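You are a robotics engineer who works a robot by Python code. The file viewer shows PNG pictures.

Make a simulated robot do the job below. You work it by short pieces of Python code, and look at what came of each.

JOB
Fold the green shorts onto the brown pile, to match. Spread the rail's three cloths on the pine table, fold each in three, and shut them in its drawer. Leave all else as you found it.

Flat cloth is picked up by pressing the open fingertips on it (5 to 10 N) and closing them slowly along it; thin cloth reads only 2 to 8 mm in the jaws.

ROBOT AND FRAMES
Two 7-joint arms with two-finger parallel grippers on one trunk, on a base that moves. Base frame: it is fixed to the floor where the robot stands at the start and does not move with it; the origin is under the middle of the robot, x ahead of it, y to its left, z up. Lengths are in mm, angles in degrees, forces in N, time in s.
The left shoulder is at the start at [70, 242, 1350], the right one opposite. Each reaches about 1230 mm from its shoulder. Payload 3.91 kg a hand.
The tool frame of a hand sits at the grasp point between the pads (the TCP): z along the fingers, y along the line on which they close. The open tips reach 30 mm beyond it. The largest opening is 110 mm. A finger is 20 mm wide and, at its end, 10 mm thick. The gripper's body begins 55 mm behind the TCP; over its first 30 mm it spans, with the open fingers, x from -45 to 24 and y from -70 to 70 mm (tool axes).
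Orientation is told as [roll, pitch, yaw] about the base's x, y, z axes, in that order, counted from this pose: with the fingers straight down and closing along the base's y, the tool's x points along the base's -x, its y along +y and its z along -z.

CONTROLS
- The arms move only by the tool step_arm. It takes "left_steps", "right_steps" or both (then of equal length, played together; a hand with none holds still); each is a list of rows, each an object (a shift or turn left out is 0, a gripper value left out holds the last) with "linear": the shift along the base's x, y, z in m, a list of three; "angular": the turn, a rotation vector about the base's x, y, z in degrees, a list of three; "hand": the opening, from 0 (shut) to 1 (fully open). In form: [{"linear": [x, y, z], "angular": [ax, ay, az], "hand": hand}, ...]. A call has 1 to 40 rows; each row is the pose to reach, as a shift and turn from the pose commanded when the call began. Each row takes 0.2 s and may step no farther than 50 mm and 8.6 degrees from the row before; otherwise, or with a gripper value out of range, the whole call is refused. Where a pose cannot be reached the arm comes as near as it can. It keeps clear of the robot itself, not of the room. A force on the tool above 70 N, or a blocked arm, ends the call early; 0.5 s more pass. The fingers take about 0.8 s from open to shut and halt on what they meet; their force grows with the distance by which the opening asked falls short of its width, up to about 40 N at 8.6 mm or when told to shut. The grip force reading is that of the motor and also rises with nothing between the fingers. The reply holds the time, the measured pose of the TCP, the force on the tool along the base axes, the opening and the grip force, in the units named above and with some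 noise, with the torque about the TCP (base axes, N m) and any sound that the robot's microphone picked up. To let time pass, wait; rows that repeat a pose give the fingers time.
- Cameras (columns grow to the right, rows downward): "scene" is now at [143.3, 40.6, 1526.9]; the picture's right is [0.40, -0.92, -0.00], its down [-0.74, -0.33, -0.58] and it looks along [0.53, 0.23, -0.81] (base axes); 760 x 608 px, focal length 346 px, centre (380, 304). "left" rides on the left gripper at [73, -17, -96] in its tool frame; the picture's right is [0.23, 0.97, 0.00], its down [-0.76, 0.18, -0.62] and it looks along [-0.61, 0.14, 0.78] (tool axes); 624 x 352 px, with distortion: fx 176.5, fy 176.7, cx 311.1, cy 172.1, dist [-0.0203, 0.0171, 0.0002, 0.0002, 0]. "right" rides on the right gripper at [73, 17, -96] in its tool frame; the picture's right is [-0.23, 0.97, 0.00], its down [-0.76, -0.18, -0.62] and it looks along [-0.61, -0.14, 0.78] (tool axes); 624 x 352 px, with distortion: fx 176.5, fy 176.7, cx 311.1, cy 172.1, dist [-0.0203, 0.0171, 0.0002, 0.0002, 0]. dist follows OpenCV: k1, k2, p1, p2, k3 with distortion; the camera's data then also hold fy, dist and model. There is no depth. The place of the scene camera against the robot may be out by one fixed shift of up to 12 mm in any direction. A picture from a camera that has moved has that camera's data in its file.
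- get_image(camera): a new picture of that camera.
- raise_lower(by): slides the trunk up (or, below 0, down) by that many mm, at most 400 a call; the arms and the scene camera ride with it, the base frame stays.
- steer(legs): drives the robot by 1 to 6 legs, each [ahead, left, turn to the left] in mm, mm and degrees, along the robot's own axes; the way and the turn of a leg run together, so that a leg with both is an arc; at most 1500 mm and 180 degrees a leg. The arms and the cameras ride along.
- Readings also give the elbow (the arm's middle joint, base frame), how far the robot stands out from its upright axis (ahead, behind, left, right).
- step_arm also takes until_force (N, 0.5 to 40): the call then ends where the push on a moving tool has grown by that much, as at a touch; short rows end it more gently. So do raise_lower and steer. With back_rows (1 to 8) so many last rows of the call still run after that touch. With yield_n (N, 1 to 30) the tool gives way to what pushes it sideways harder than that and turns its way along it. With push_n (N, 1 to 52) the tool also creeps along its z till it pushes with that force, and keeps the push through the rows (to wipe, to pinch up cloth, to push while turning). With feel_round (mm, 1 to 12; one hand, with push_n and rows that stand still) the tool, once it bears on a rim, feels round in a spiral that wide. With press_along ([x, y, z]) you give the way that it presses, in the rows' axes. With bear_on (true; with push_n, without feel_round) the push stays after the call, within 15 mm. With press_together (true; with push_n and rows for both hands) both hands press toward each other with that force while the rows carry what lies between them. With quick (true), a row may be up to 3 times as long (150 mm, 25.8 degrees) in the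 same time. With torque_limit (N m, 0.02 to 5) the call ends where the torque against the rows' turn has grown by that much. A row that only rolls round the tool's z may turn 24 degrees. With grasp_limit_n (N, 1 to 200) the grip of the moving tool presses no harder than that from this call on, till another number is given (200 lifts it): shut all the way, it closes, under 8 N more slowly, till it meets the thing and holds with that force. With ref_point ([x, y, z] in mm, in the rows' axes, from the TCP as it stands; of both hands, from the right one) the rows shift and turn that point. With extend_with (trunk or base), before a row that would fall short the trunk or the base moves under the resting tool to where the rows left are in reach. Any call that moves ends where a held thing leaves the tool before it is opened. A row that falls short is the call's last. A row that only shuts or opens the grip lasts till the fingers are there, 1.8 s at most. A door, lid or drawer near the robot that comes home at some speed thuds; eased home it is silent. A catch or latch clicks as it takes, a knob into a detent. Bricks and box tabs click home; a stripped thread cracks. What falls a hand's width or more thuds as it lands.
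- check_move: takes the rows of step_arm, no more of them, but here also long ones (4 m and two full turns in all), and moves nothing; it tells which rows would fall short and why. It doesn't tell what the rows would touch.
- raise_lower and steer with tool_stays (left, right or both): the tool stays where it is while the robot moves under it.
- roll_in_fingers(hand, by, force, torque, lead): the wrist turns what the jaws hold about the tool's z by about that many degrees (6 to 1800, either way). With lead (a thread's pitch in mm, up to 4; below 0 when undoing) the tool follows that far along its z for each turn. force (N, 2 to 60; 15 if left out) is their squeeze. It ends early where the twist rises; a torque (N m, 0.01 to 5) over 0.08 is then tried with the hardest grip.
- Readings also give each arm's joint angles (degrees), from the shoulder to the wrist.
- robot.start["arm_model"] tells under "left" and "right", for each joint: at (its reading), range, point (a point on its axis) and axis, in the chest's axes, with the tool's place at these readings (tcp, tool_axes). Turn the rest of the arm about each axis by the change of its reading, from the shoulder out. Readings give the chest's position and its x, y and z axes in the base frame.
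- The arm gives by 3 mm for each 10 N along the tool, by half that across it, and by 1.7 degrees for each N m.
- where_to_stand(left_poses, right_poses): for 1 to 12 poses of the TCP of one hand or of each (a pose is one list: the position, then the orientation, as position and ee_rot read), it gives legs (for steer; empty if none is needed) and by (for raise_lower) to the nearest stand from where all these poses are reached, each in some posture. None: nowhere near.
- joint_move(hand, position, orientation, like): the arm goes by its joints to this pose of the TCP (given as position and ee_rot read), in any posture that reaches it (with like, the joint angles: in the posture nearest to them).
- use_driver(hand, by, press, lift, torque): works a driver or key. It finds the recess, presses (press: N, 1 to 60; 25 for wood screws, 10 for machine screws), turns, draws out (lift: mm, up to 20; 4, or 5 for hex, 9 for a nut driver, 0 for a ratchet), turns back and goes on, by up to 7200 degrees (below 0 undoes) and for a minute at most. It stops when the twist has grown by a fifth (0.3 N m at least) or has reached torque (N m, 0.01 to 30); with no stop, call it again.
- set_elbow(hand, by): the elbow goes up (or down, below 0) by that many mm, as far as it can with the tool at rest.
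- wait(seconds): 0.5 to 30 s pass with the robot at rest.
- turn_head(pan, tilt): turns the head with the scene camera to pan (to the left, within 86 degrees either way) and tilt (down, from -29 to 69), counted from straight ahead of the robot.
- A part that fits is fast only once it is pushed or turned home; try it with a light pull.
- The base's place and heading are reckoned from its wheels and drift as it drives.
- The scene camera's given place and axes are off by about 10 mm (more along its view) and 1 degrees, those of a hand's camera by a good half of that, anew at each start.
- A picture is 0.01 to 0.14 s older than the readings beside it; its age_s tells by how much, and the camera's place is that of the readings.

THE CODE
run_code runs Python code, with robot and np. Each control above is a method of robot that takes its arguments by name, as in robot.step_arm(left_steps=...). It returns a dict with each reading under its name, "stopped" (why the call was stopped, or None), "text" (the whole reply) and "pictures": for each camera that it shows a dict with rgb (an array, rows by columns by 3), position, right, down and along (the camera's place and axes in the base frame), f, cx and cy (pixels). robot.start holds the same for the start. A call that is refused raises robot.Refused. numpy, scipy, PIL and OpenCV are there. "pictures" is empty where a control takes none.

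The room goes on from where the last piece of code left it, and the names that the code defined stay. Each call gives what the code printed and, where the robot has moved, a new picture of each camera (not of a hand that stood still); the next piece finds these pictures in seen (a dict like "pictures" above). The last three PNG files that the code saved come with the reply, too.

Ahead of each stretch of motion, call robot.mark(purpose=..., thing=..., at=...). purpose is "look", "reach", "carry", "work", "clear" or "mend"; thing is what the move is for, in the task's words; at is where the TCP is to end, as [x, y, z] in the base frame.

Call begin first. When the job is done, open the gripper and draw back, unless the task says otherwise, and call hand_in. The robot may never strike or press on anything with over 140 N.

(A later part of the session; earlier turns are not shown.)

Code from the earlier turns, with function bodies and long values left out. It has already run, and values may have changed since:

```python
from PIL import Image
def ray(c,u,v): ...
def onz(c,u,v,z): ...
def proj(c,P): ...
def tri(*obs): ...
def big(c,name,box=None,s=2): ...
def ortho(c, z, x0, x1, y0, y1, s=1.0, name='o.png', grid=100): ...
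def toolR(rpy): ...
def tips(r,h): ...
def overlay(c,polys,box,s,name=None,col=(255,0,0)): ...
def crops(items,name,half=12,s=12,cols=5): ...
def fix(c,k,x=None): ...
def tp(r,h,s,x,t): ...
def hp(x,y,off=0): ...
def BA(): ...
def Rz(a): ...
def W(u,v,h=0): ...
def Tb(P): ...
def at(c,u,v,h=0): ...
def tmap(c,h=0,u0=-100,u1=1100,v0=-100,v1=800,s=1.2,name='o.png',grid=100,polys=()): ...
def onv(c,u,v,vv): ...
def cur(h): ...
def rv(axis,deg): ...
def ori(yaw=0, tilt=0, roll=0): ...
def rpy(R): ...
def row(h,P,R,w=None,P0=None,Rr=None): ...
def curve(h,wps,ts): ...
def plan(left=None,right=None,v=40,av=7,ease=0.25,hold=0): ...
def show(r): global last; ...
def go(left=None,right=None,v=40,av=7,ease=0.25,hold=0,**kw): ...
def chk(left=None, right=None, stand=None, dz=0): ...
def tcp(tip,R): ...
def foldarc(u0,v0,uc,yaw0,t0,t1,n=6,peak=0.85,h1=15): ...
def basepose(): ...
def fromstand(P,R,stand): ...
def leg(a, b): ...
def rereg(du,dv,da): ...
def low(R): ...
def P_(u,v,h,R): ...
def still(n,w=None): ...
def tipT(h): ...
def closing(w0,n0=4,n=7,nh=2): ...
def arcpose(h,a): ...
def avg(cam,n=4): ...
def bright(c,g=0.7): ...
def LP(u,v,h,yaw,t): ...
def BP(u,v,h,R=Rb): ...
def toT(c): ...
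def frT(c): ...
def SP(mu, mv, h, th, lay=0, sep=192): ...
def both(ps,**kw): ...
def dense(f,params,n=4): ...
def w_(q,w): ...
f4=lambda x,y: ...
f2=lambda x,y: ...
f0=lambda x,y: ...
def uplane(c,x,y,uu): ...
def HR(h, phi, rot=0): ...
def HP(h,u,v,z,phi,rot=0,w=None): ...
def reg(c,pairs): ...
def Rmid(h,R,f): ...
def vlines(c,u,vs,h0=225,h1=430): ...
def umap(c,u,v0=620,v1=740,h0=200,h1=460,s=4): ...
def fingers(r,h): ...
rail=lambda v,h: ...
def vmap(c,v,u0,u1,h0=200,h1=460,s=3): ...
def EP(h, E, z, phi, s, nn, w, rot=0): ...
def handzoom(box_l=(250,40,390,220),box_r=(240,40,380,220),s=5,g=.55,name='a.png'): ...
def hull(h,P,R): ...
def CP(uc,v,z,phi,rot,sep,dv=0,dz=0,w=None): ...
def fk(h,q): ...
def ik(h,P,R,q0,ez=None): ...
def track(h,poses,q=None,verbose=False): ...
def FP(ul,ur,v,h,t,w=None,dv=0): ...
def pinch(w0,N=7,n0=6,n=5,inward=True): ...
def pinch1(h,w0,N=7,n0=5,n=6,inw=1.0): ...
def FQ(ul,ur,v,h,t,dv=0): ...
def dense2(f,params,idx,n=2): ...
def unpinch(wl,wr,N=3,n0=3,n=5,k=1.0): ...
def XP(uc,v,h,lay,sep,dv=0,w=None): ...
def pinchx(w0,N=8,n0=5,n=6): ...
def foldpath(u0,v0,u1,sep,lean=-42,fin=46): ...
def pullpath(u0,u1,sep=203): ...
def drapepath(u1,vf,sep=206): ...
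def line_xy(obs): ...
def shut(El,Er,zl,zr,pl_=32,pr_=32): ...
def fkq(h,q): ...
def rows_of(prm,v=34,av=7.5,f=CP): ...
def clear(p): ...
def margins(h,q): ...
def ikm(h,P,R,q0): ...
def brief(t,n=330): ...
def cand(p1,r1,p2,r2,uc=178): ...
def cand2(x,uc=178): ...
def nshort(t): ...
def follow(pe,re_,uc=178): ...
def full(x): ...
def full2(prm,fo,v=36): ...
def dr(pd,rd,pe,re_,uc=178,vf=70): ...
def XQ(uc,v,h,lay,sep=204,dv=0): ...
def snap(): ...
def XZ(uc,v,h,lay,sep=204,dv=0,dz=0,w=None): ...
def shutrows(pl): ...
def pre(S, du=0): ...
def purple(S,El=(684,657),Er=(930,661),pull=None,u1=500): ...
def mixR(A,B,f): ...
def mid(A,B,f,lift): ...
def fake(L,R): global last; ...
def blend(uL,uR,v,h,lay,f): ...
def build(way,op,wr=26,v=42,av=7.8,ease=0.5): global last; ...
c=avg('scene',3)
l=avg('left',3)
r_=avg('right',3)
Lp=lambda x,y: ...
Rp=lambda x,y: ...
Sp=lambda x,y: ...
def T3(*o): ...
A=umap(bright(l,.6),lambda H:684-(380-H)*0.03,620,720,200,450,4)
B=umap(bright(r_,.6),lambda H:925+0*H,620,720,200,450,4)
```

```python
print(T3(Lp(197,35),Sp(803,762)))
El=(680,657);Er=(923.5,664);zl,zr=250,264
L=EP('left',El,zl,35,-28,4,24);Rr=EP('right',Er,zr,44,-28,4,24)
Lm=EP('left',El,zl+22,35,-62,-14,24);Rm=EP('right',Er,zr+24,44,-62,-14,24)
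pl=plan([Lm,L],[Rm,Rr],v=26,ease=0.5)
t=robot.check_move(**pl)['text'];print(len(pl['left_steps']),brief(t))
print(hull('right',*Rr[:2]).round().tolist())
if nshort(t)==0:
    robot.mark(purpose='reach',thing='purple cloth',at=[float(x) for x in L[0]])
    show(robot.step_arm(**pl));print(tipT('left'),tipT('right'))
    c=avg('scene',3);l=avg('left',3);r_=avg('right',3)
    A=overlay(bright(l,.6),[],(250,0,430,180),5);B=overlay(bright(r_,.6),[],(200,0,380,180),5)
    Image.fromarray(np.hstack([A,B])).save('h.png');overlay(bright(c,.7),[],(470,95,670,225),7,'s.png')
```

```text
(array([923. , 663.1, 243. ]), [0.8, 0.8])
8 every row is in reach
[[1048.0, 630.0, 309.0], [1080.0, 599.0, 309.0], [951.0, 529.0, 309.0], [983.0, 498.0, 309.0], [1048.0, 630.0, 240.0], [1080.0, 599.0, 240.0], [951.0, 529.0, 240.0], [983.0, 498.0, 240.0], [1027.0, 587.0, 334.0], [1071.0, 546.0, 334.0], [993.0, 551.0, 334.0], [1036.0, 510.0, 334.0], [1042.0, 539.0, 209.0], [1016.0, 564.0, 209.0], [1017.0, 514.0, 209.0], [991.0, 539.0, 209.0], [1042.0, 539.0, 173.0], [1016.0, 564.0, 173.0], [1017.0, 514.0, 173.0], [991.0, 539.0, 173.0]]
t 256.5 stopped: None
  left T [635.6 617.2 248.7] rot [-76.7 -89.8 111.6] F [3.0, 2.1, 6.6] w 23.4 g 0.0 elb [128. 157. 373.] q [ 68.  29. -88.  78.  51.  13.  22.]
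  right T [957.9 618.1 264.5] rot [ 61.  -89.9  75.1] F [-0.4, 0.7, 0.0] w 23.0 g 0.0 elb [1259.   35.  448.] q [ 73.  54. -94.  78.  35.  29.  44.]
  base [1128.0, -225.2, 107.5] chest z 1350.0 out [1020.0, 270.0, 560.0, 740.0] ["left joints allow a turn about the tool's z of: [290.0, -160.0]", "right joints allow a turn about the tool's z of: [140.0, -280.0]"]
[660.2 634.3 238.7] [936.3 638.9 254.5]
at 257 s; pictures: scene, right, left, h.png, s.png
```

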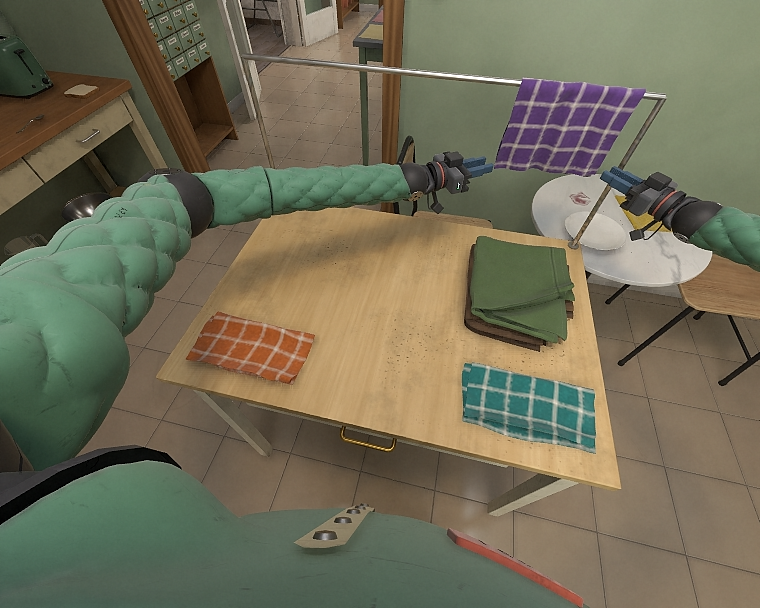

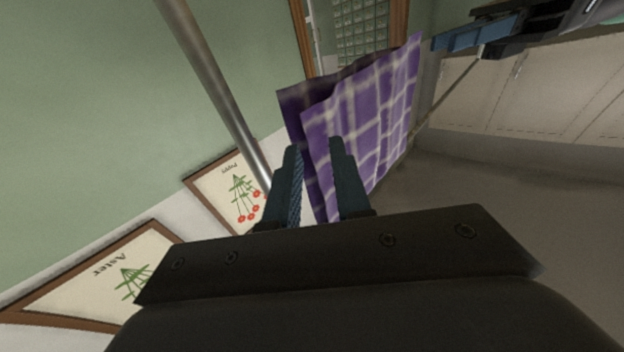

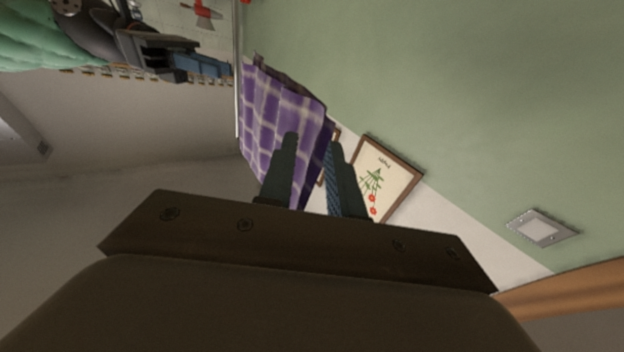

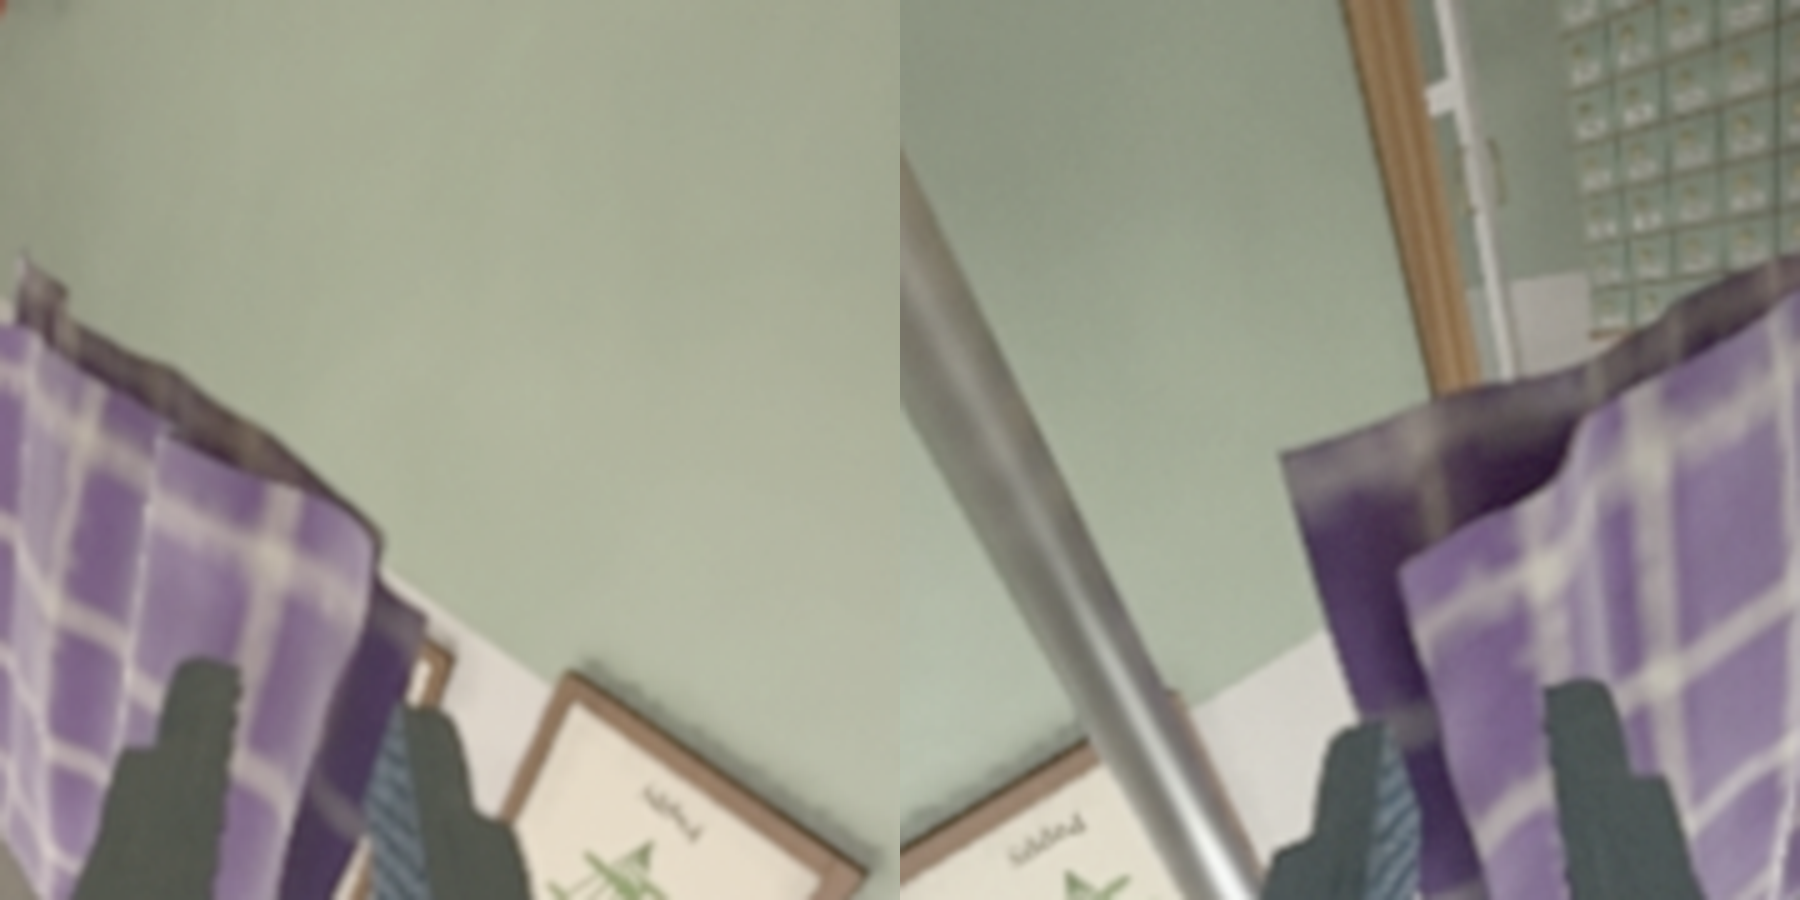

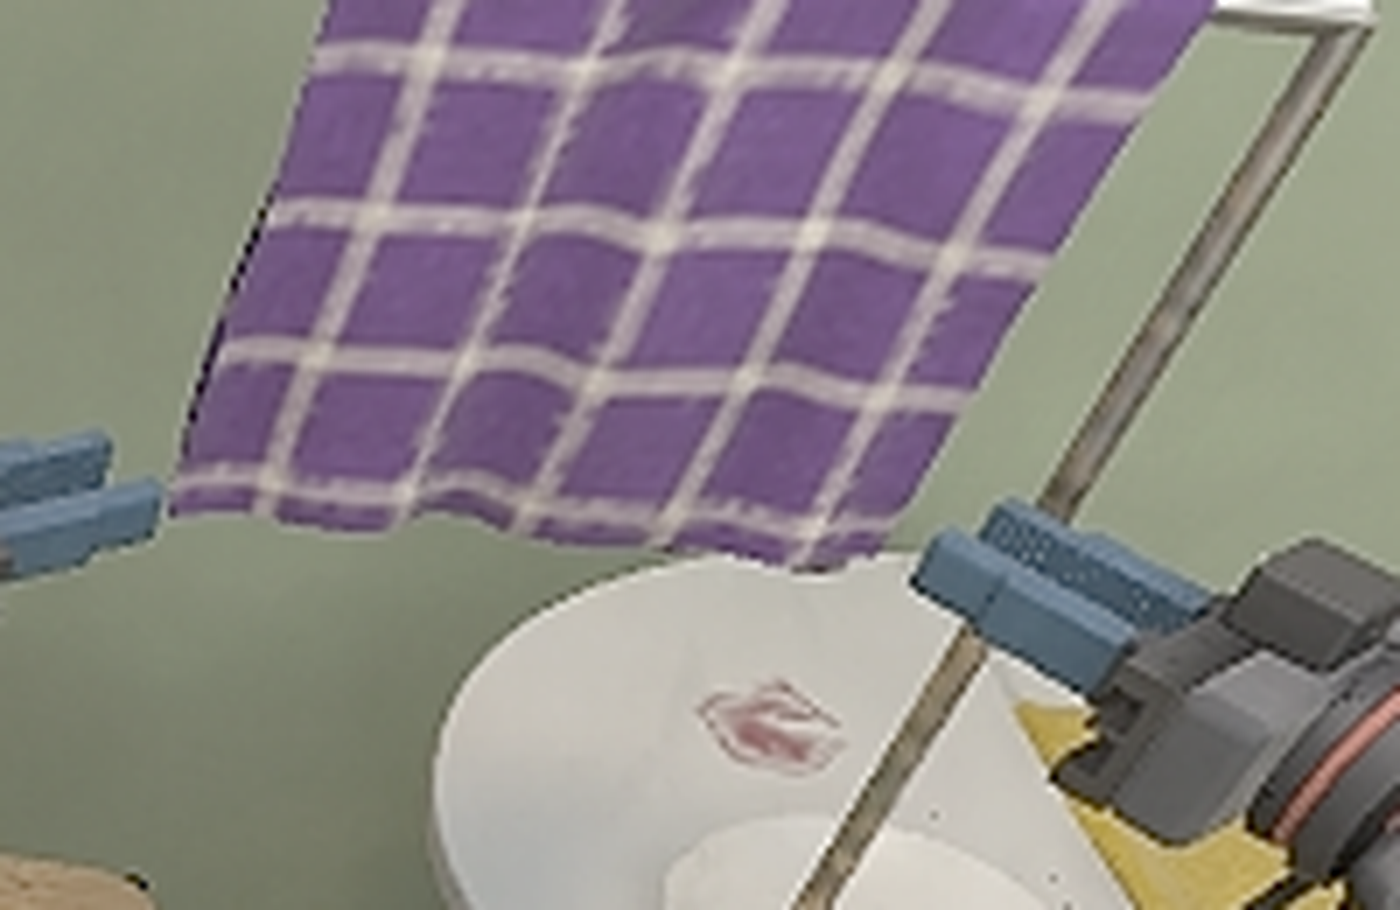

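```python
Sp=lambda x,y:(c,470+x/7-.5,95+y/7-.5)
print('front L corner',T3(Lp(379,548),Sp(163,516)),'stripe',T3(Lp(362,612),Sp(175,482)))
print('front L edge',line_xy([Lp(335,680),Sp(186,445)]))
print('back L edge',line_xy([Lp(410,670),Sp(180,440)]),[at(l,*Lp(428,622)[1:],h).round() for h in (235,240,245)])
print('front R corner',T3(Rp(1398,568),Sp(876,553)),'stripe',T3(Rp(1418,632),Sp(892,523)))
print('back R corner',T3(Rp(1281,455),Lp(22,258)))
def rel_(h,X):
    P,R,w=cur(h);d=R.T@(W(*X)-P);return d.round(1)
print('left front',rel_('left',(680,657,250)),'right front',rel_('right',(923.5,664,264)))
A=umap(bright(l,.6),680,630,700,210,300,8);B=umap(bright(r_,.6),923.5,630,700,210,300,8);Image.fromarray(np.hstack([A,B])).save('h.png')
```

```text
front L corner (array([677.5, 656.2, 225.4]), [1.4, 1.4]) stripe (array([678.7, 658.1, 238.1]), [1.7, 1.7])
front L edge [676.9 652.7]
back L edge [676.4 670.9] [array([671., 665., 235.]), array([680., 675., 240.]), array([689., 685., 245.])]
front R corner (array([922.2, 666.1, 242. ]), [0.5, 0.5]) stripe (array([922. , 665.9, 254. ]), [0.4, 0.4])
back R corner (array([923.9, 686.2, 223.5]), [1.4, 1.4])
left front [-1.4  7.2 59.2] right front [ 0.4 -9.2 56.6]
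at 257 s; pictures: h.png
```

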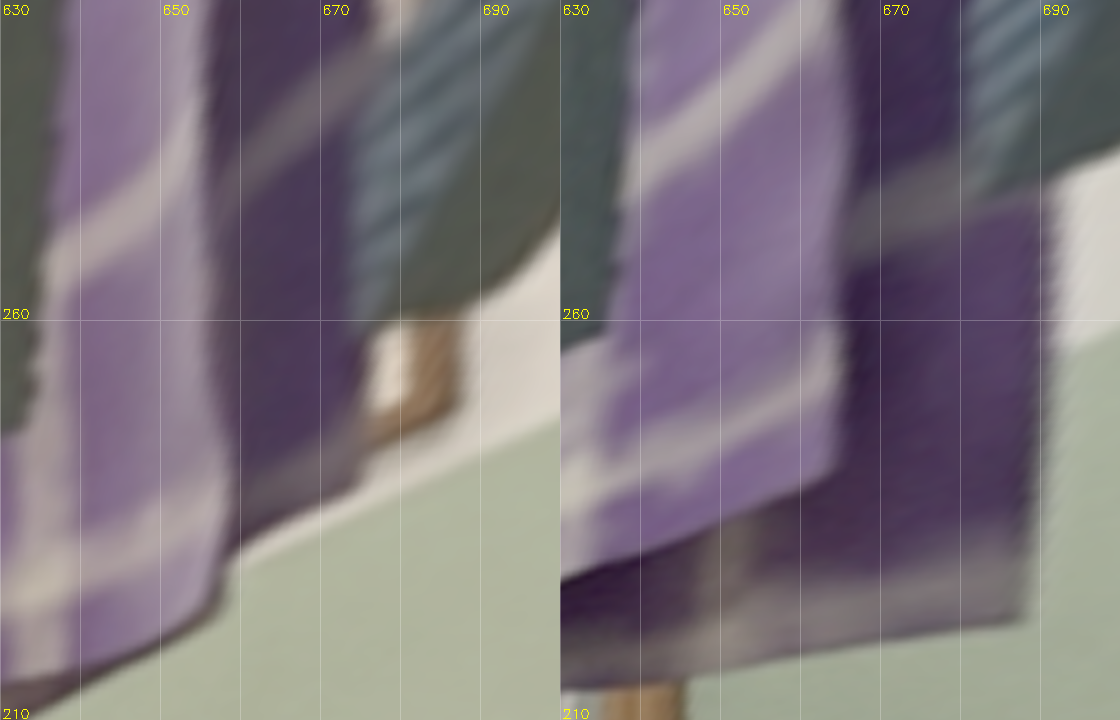

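```python
El=np.array([680,657.5]);Er=np.array([923,665.5]);f_=np.array([0,-1.])
Lw=[EP('left',El,zl,35,-4,4.5,24),EP('left',El,zl,35,12,4.5,24),EP('left',El+10*f_,zl,33.5,22,2,24),EP('left',El+20*f_,zl,32,27,0,24)]
Rw=[EP('right',Er,zr,44,-4,4.5,24),EP('right',Er,zr,43,12,4.5,24),EP('right',Er+13*f_,zr,38,22,2,24),EP('right',Er+27*f_,zr,33,27,0,24)]
pl=plan(Lw,Rw,v=10,av=3,ease=0.3)
t=robot.check_move(**pl)['text'];print(len(pl['left_steps']),brief(t))
post=np.array([971,669.])
for q in Rw:
    d=q[1].T@(W(*post,zr)-q[0]);print(d.round())
if nshort(t)==0:
    robot.mark(purpose='reach',thing='purple cloth',at=[float(x) for x in Lw[-1][0]])
    show(robot.step_arm(**pl));print(tipT('left'),tipT('right'))
    c=avg('scene',3);l=avg('left',3);r_=avg('right',3)
    A=overlay(bright(l,.6),[],(230,60,400,230),5);B=overlay(bright(r_,.6),[],(230,60,400,230),5)
    Image.fromarray(np.hstack([A,B])).save('h.png');overlay(bright(c,.7),[],(470,95,670,225),7,'s.png')
```

```text
9 every row is in reach
[ -0. -43.   2.]
[  0. -43. -15.]
[  0. -53. -20.]
[  0. -64. -21.]
t 259.4 stopped: None
  left T [682.6 625.7 252.4] rot [ 80.7 -89.6 -48.5] F [3.1, 2.4, 6.4] w 23.4 g 0.1 elb [167. 179. 387.] q [ 71.  25. -91.  74.  49.  15.  25.]
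  right T [918.6 626.6 264. ] rot [180.  -89.9 -33.3] F [-0.2, 0.9, 0.2] w 23.0 g 0.1 elb [1230.   72.  462.] q [  77.   49. -100.   72.   28.   39.   53.]
  base [1128.0, -225.2, 107.5] chest z 1350.0 out [1030.0, 270.0, 520.0, 720.0] ["left joints allow a turn about the tool's z of: [280.0, -160.0]", "right joints allow a turn about the tool's z of: [130.0, -270.0]"]
[707.9 641.7 242.4] [893.6 643.  254.1]
at 260 s; pictures: scene, right, left, h.png, s.png
```

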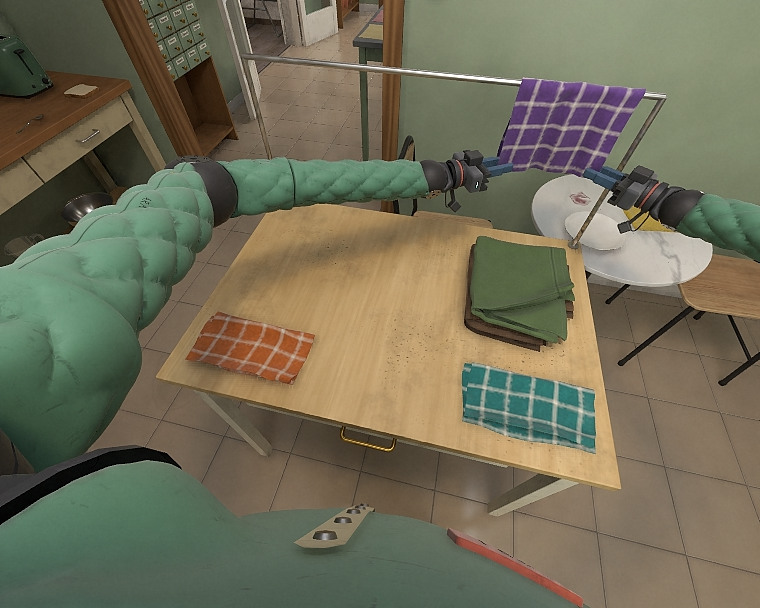

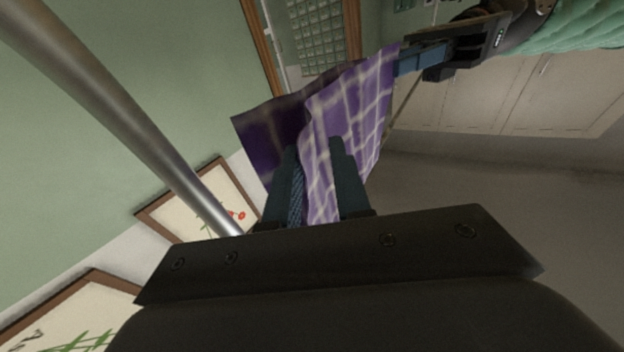

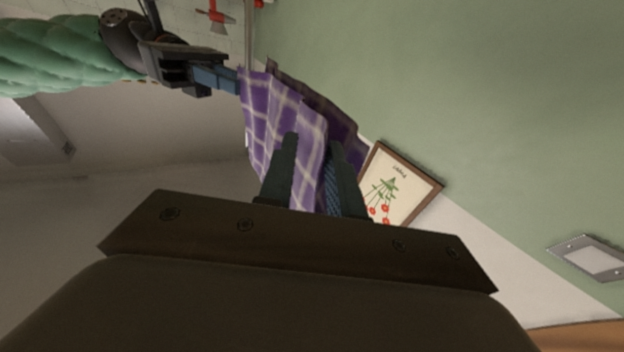

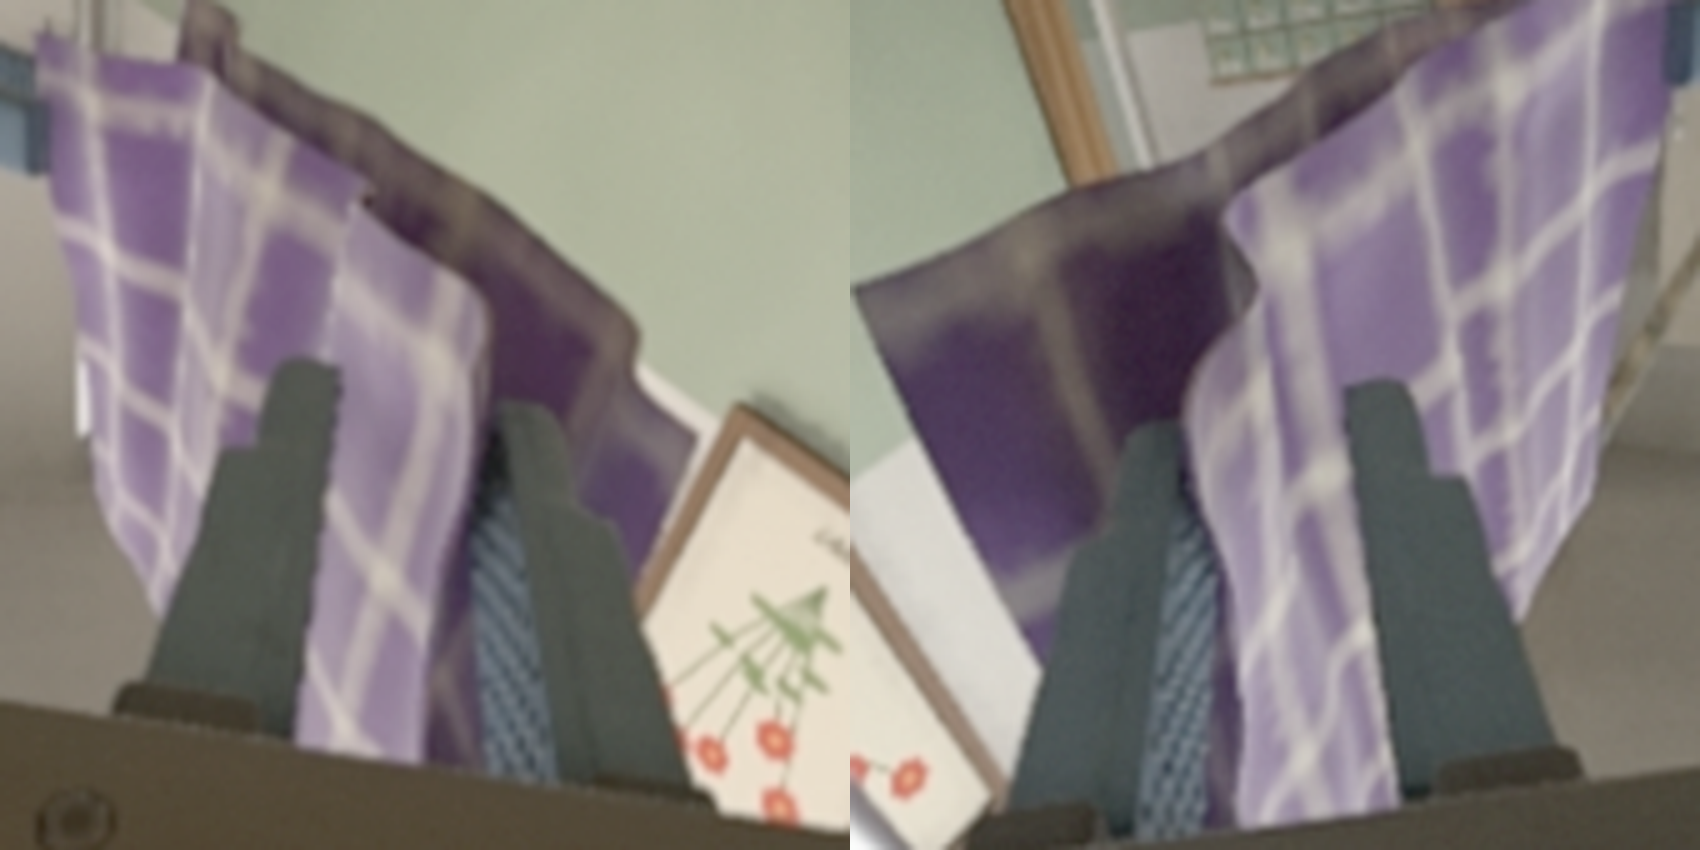

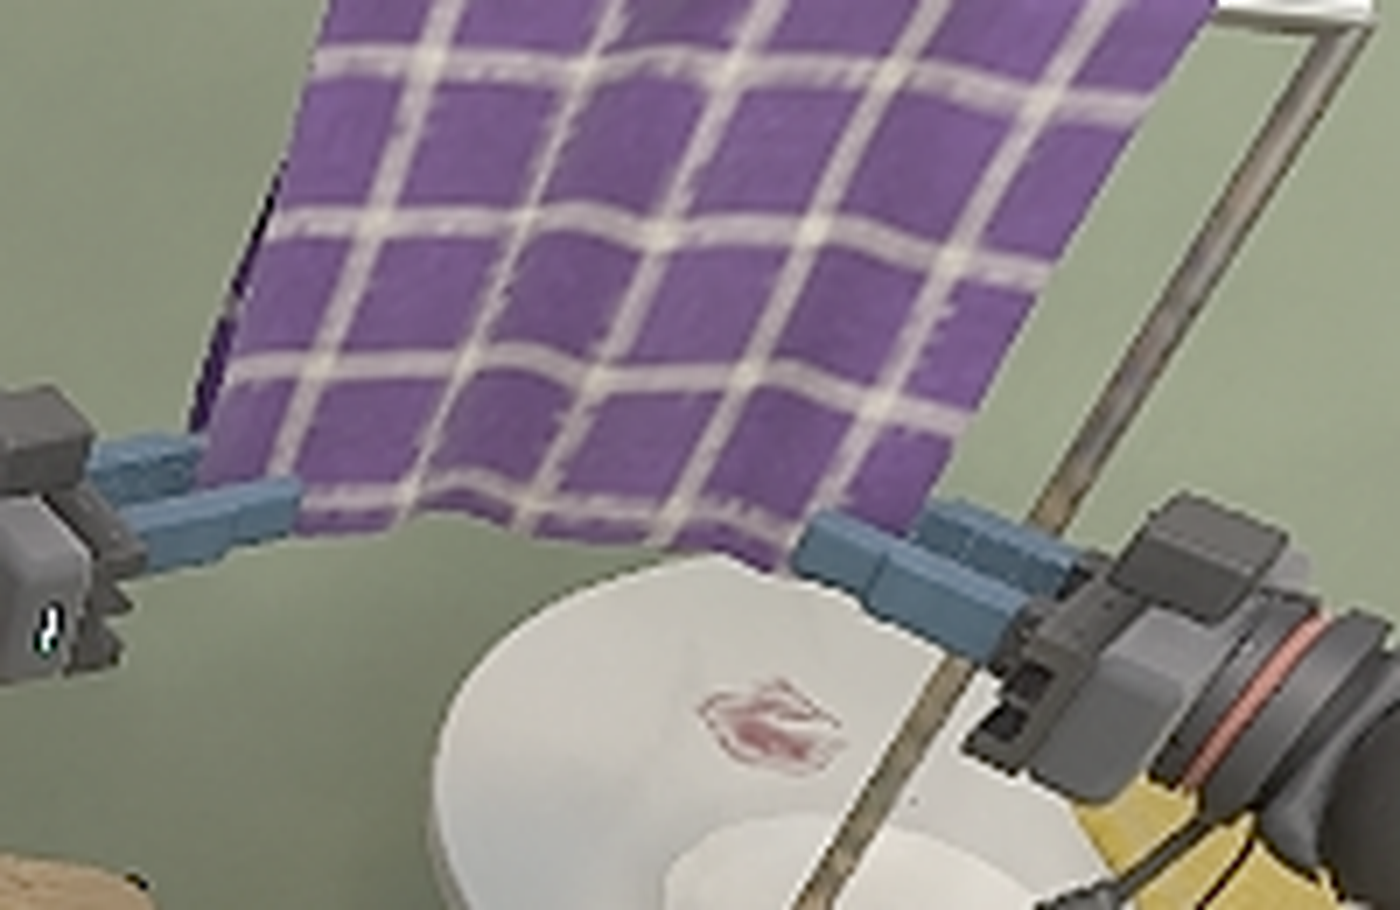

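```python
robot.mark(purpose='reach',thing='purple cloth',at=[float(x) for x in cur('left')[0]])
r=shut(El+20*f_,Er+27*f_,zl,zr,32,33);print(tipT('left'),tipT('right'))
c=avg('scene',3);l=avg('left',3);r_=avg('right',3)
A=overlay(bright(l,.6),[],(230,60,400,230),5);B=overlay(bright(r_,.6),[],(230,60,400,230),5)
Image.fromarray(np.hstack([A,B])).save('h.png');overlay(bright(c,.7),[],(470,95,670,225),7,'s.png')
```

```text
t 260.8 stopped: None
  left T [677.6 634.  249.7] rot [-126.2  -89.7  157.8] F [3.1, 2.4, 6.4] w 1.8 g 40.1 elb [170. 184. 397.] q [ 72.  24. -93.  72.  48.  18.  28.]
  right T [925.6 635.3 264.6] rot [ -50.6  -89.6 -162.3] F [-0.3, 0.6, 0.0] w 2.2 g 40.3 elb [1225.   78.  464.] q [  78.   49. -101.   70.   27.   40.   54.]
  base [1128.0, -225.3, 107.5] chest z 1350.1 out [1030.0, 270.0, 510.0, 710.0] ["left joints allow a turn about the tool's z of: [280.0, -150.0]", "right joints allow a turn about the tool's z of: [130.0, -270.0]"]
[703.2 649.7 239.8] [900.4 651.6 254.5]
at 261 s; pictures: scene, right, left, h.png, s.png
```

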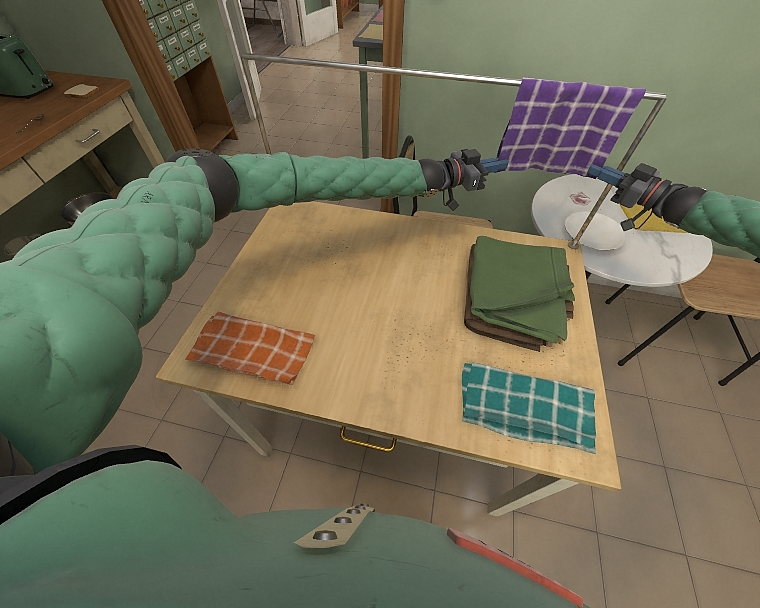

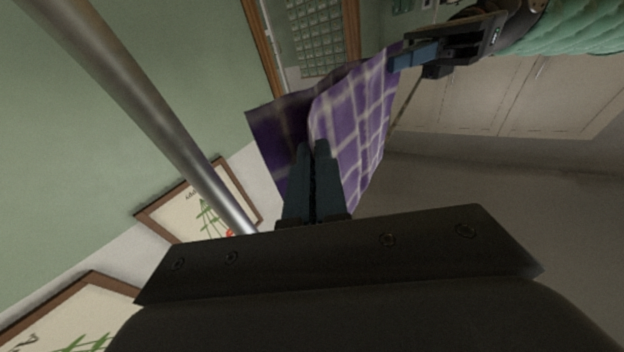

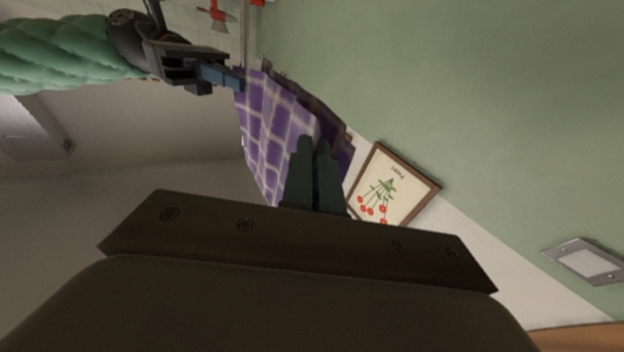

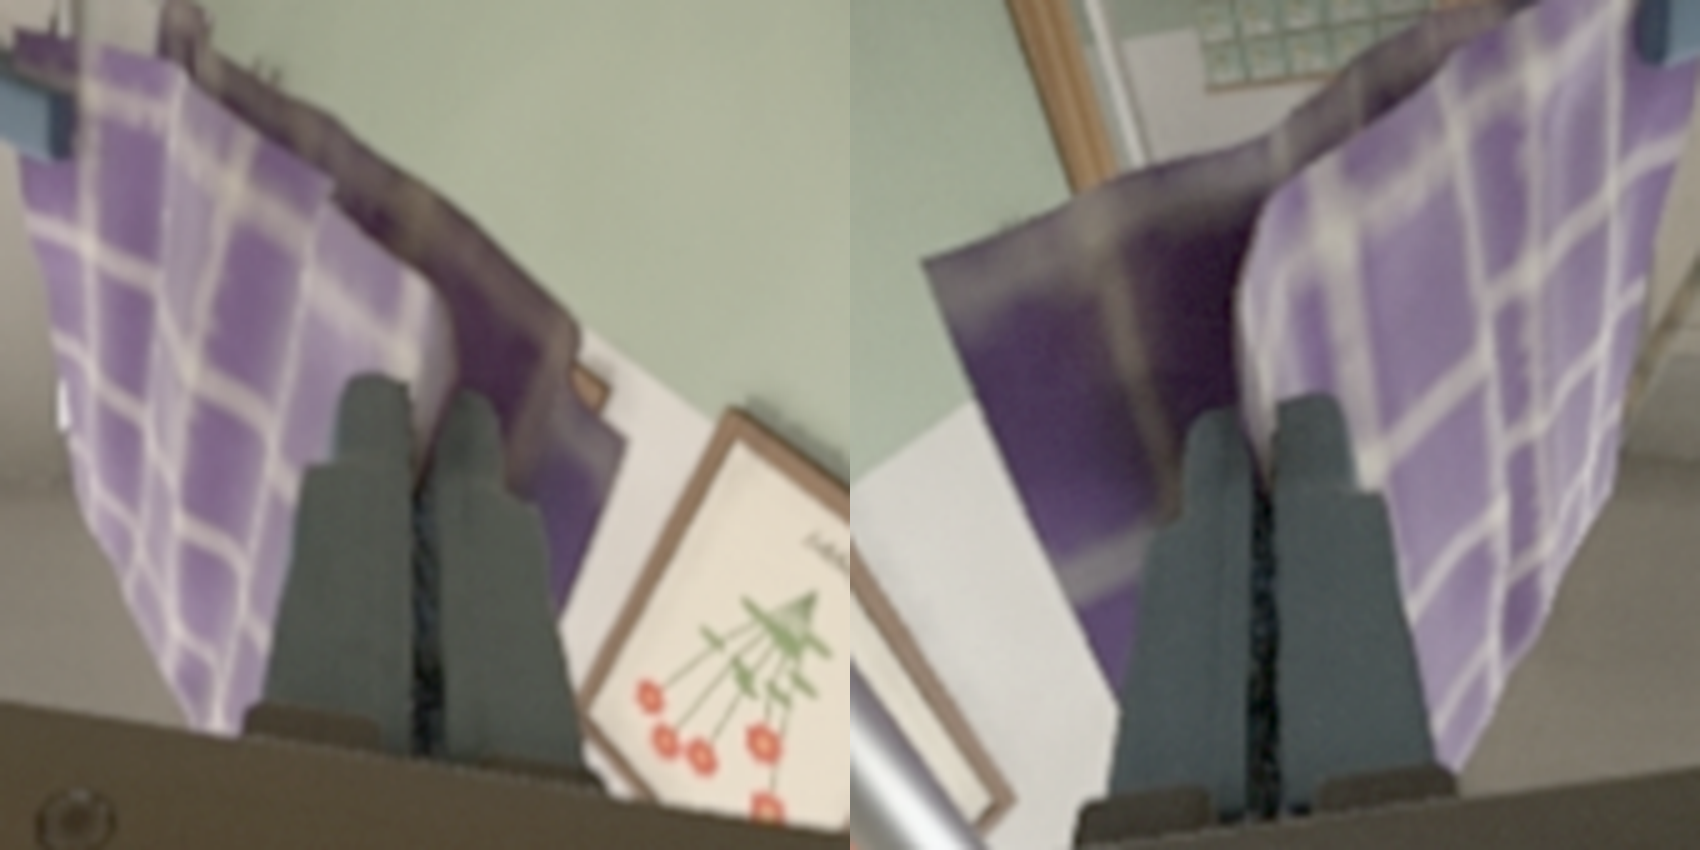

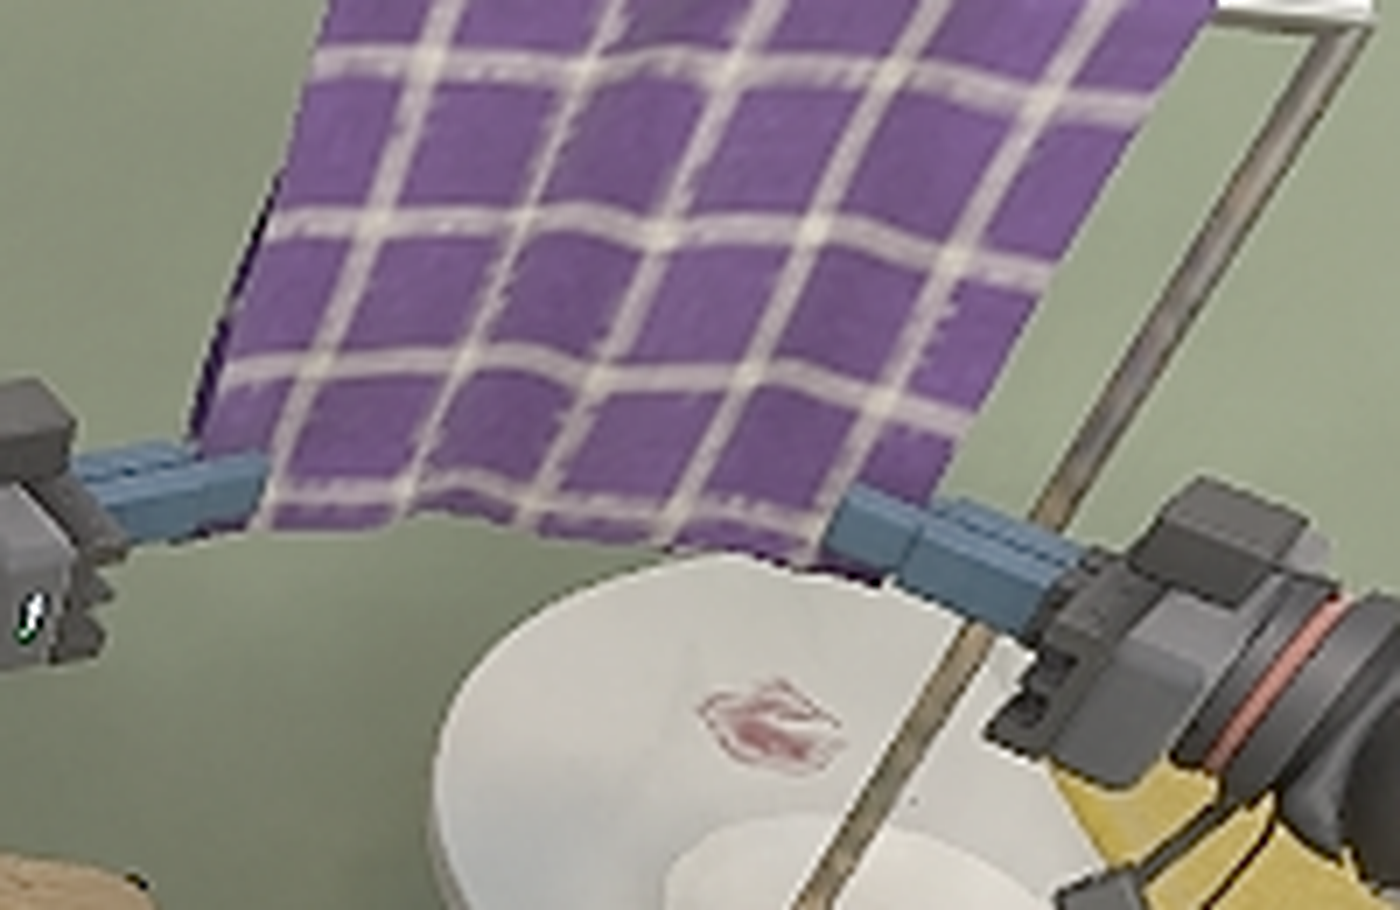

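```python
st=(801.8,650.6,257,32.5,0,197.5,-1,-7.4)
def ppath(r1,r2,r3,p4,r4,p5,r5,u1=500):
    return [st,(797,545,290,33,r1,200,0,-3),(775,425,387,33,r2,202,0,0),(715,340,450,33,r3,203,0,0),(590,405,455,p4,r4,203,0,0),(u1,515,440,p5,r5,203,0,0)]
def dpath(p5,r5,pd,rd,pe=52,re_=80,u1=500,vf=70): return [(u1,515,440,p5,r5,203,0,0),(u1,vf+415,380,p5+1,r5+1,205,0,0),(u1,vf+205,186,pd,rd,205,0,0),(u1,vf,18,pe,re_,205,0,0)]
for a_ in [(26,45,50,37,42,42,35),(26,45,50,37,50,42,50),(20,35,40,37,32,42,25),(30,52,60,37,60,42,60),(15,25,30,38,28,44,25)]:
    pl,ps=rows_of(ppath(*a_),v=40);n=len(pl['left_steps'])
    d_=[CP(*p) for p in dpath(a_[5],a_[6],50,max(45,a_[6]+10))[1:]]+follow(52,80,500)
    pl2={'left_steps':pl['left_steps']+[row('left',*q[0][:2]) for q in d_],'right_steps':pl['right_steps']+[row('right',*q[1][:2]) for q in d_]}
    t=robot.check_move(**pl2)['text'];print(a_,n,len(pl2['left_steps']),brief(t,400))
```

```text
(26, 45, 50, 37, 42, 42, 35) 21 34 every row is in reach
(26, 45, 50, 37, 50, 42, 50) 21 34 every row is in reach
(20, 35, 40, 37, 32, 42, 25) 21 34 every row is in reach
(30, 52, 60, 37, 60, 42, 60) 22 35 every row is in reach
(15, 25, 30, 38, 28, 44, 25) 21 34 every row is in reach
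at 261 s; pictures: scene
```

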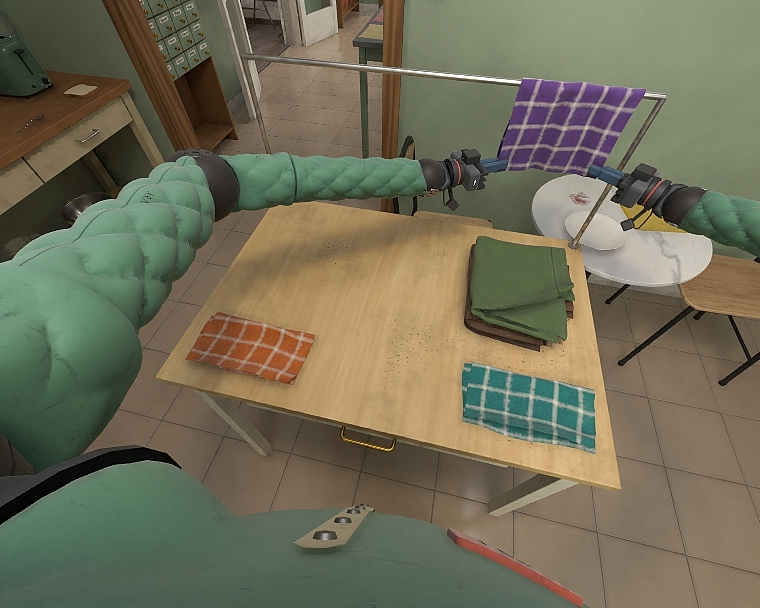

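```python
a_=(24,41,47,37,49,42,50)
pl,ps=rows_of(ppath(*a_),v=36);shutrows(pl)
d_=[CP(*p) for p in dpath(42,50,49,62)[1:]]+follow(52,80,500)
t=robot.check_move(left_steps=pl['left_steps']+[row('left',*q[0][:2]) for q in d_],right_steps=pl['right_steps']+[row('right',*q[1][:2]) for q in d_])['text'];print(len(pl['left_steps']),brief(t))
if nshort(t)==0:
    robot.mark(purpose='carry',thing='purple cloth',at=[float(x) for x in ps[-1][0][0]])
    show(robot.step_arm(**pl));print(tipT('left'),tipT('right'))
```

```text
23 every row is in reach
t 266.6 stopped: None
  left T [376.5 503.3 454.7] rot [-47.7 -39.9  90.2] F [2.1, 1.5, 4.0] w 1.8 g 40.0 elb [-75.  21. 504.] q [ 80.  57. -75. 102. 106. -41.  17.]
  right T [623.8 502.8 454.2] rot [ 48.3 -40.3  89.9] F [-0.9, 0.6, -0.5] w 1.8 g 40.0 elb [1105.  116.  787.] q [ 123.   32. -135.  103.   10.    5.  142.]
  base [1127.9, -225.2, 107.5] chest z 1349.4 out [900.0, 270.0, 770.0, 600.0] ["left joints allow a turn about the tool's z of: [190.0, -190.0]", "right joints allow a turn about the tool's z of: [80.0, -360.0]"]
[398.6 516.4 432.8] [601.5 515.7 432.5]
at 267 s; pictures: scene, right, left
```

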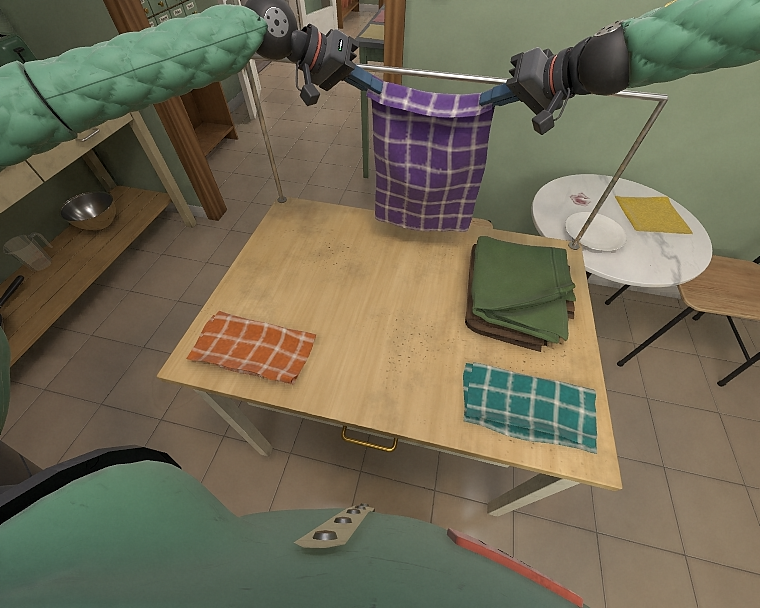

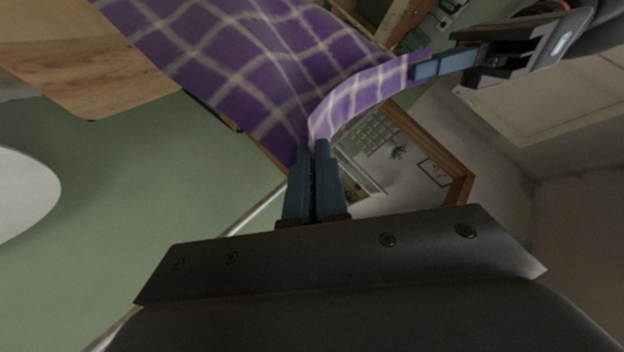

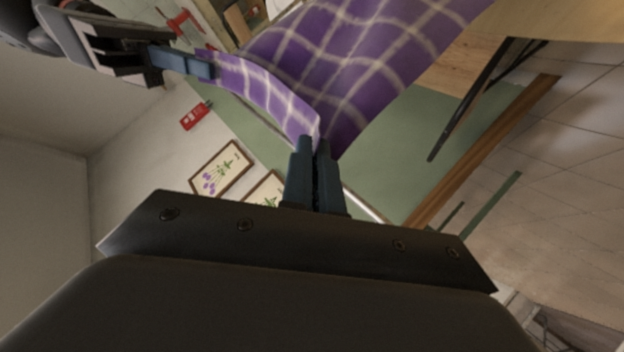

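```python
prm=dpath(42,50,49,62);prm[-1]=(500,70,19,52,80,205,0,0)
print(full2(prm,follow(52,80,500),v=32))
pl,ps=rows_of(prm,v=32);shutrows(pl)
t=robot.check_move(**pl)['text'];print(len(pl['left_steps']),brief(t))
if nshort(t)==0 and full2(prm,follow(52,80,500),v=32)[1]==0:
    robot.mark(purpose='work',thing='spread purple cloth on the pine table',at=[float(x) for x in ps[-1][0][0]])
    show(robot.step_arm(**pl));print(tipT('left'),tipT('right'))
    c=avg('scene',3);tmap(c,2,250,800,-50,600,1.5)
```

```text
(22, 0, 'every row is in reach')
22 every row is in reach
t 274.6 stopped: None
  left T [378.2  65.6  42.5] rot [-38.3 -10.2  89.6] F [1.0, 0.5, 1.9] w 1.8 g 39.5 elb [-145. -151.  419.] q [ 50.  72. -98. 131.  59. -27.  57.]
  right T [622.3  64.7  43.4] rot [37.9 -9.7 90.1] F [-0.5, 0.6, 0.3] w 1.8 g 40.1 elb [1164.  127.  444.] q [  79.   39. -131.  131.   13.  -32.  127.]
  base [1128.0, -225.2, 107.5] chest z 1349.2 out [590.0, 270.0, 830.0, 660.0] ["left joints allow a turn about the tool's z of: [270.0, -120.0]", "right joints allow a turn about the tool's z of: [150.0, -330.0]"]
[396.8  69.7  17.6] [603.9  68.7  18.4]
at 275 s; pictures: scene, right, left, o.png
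```

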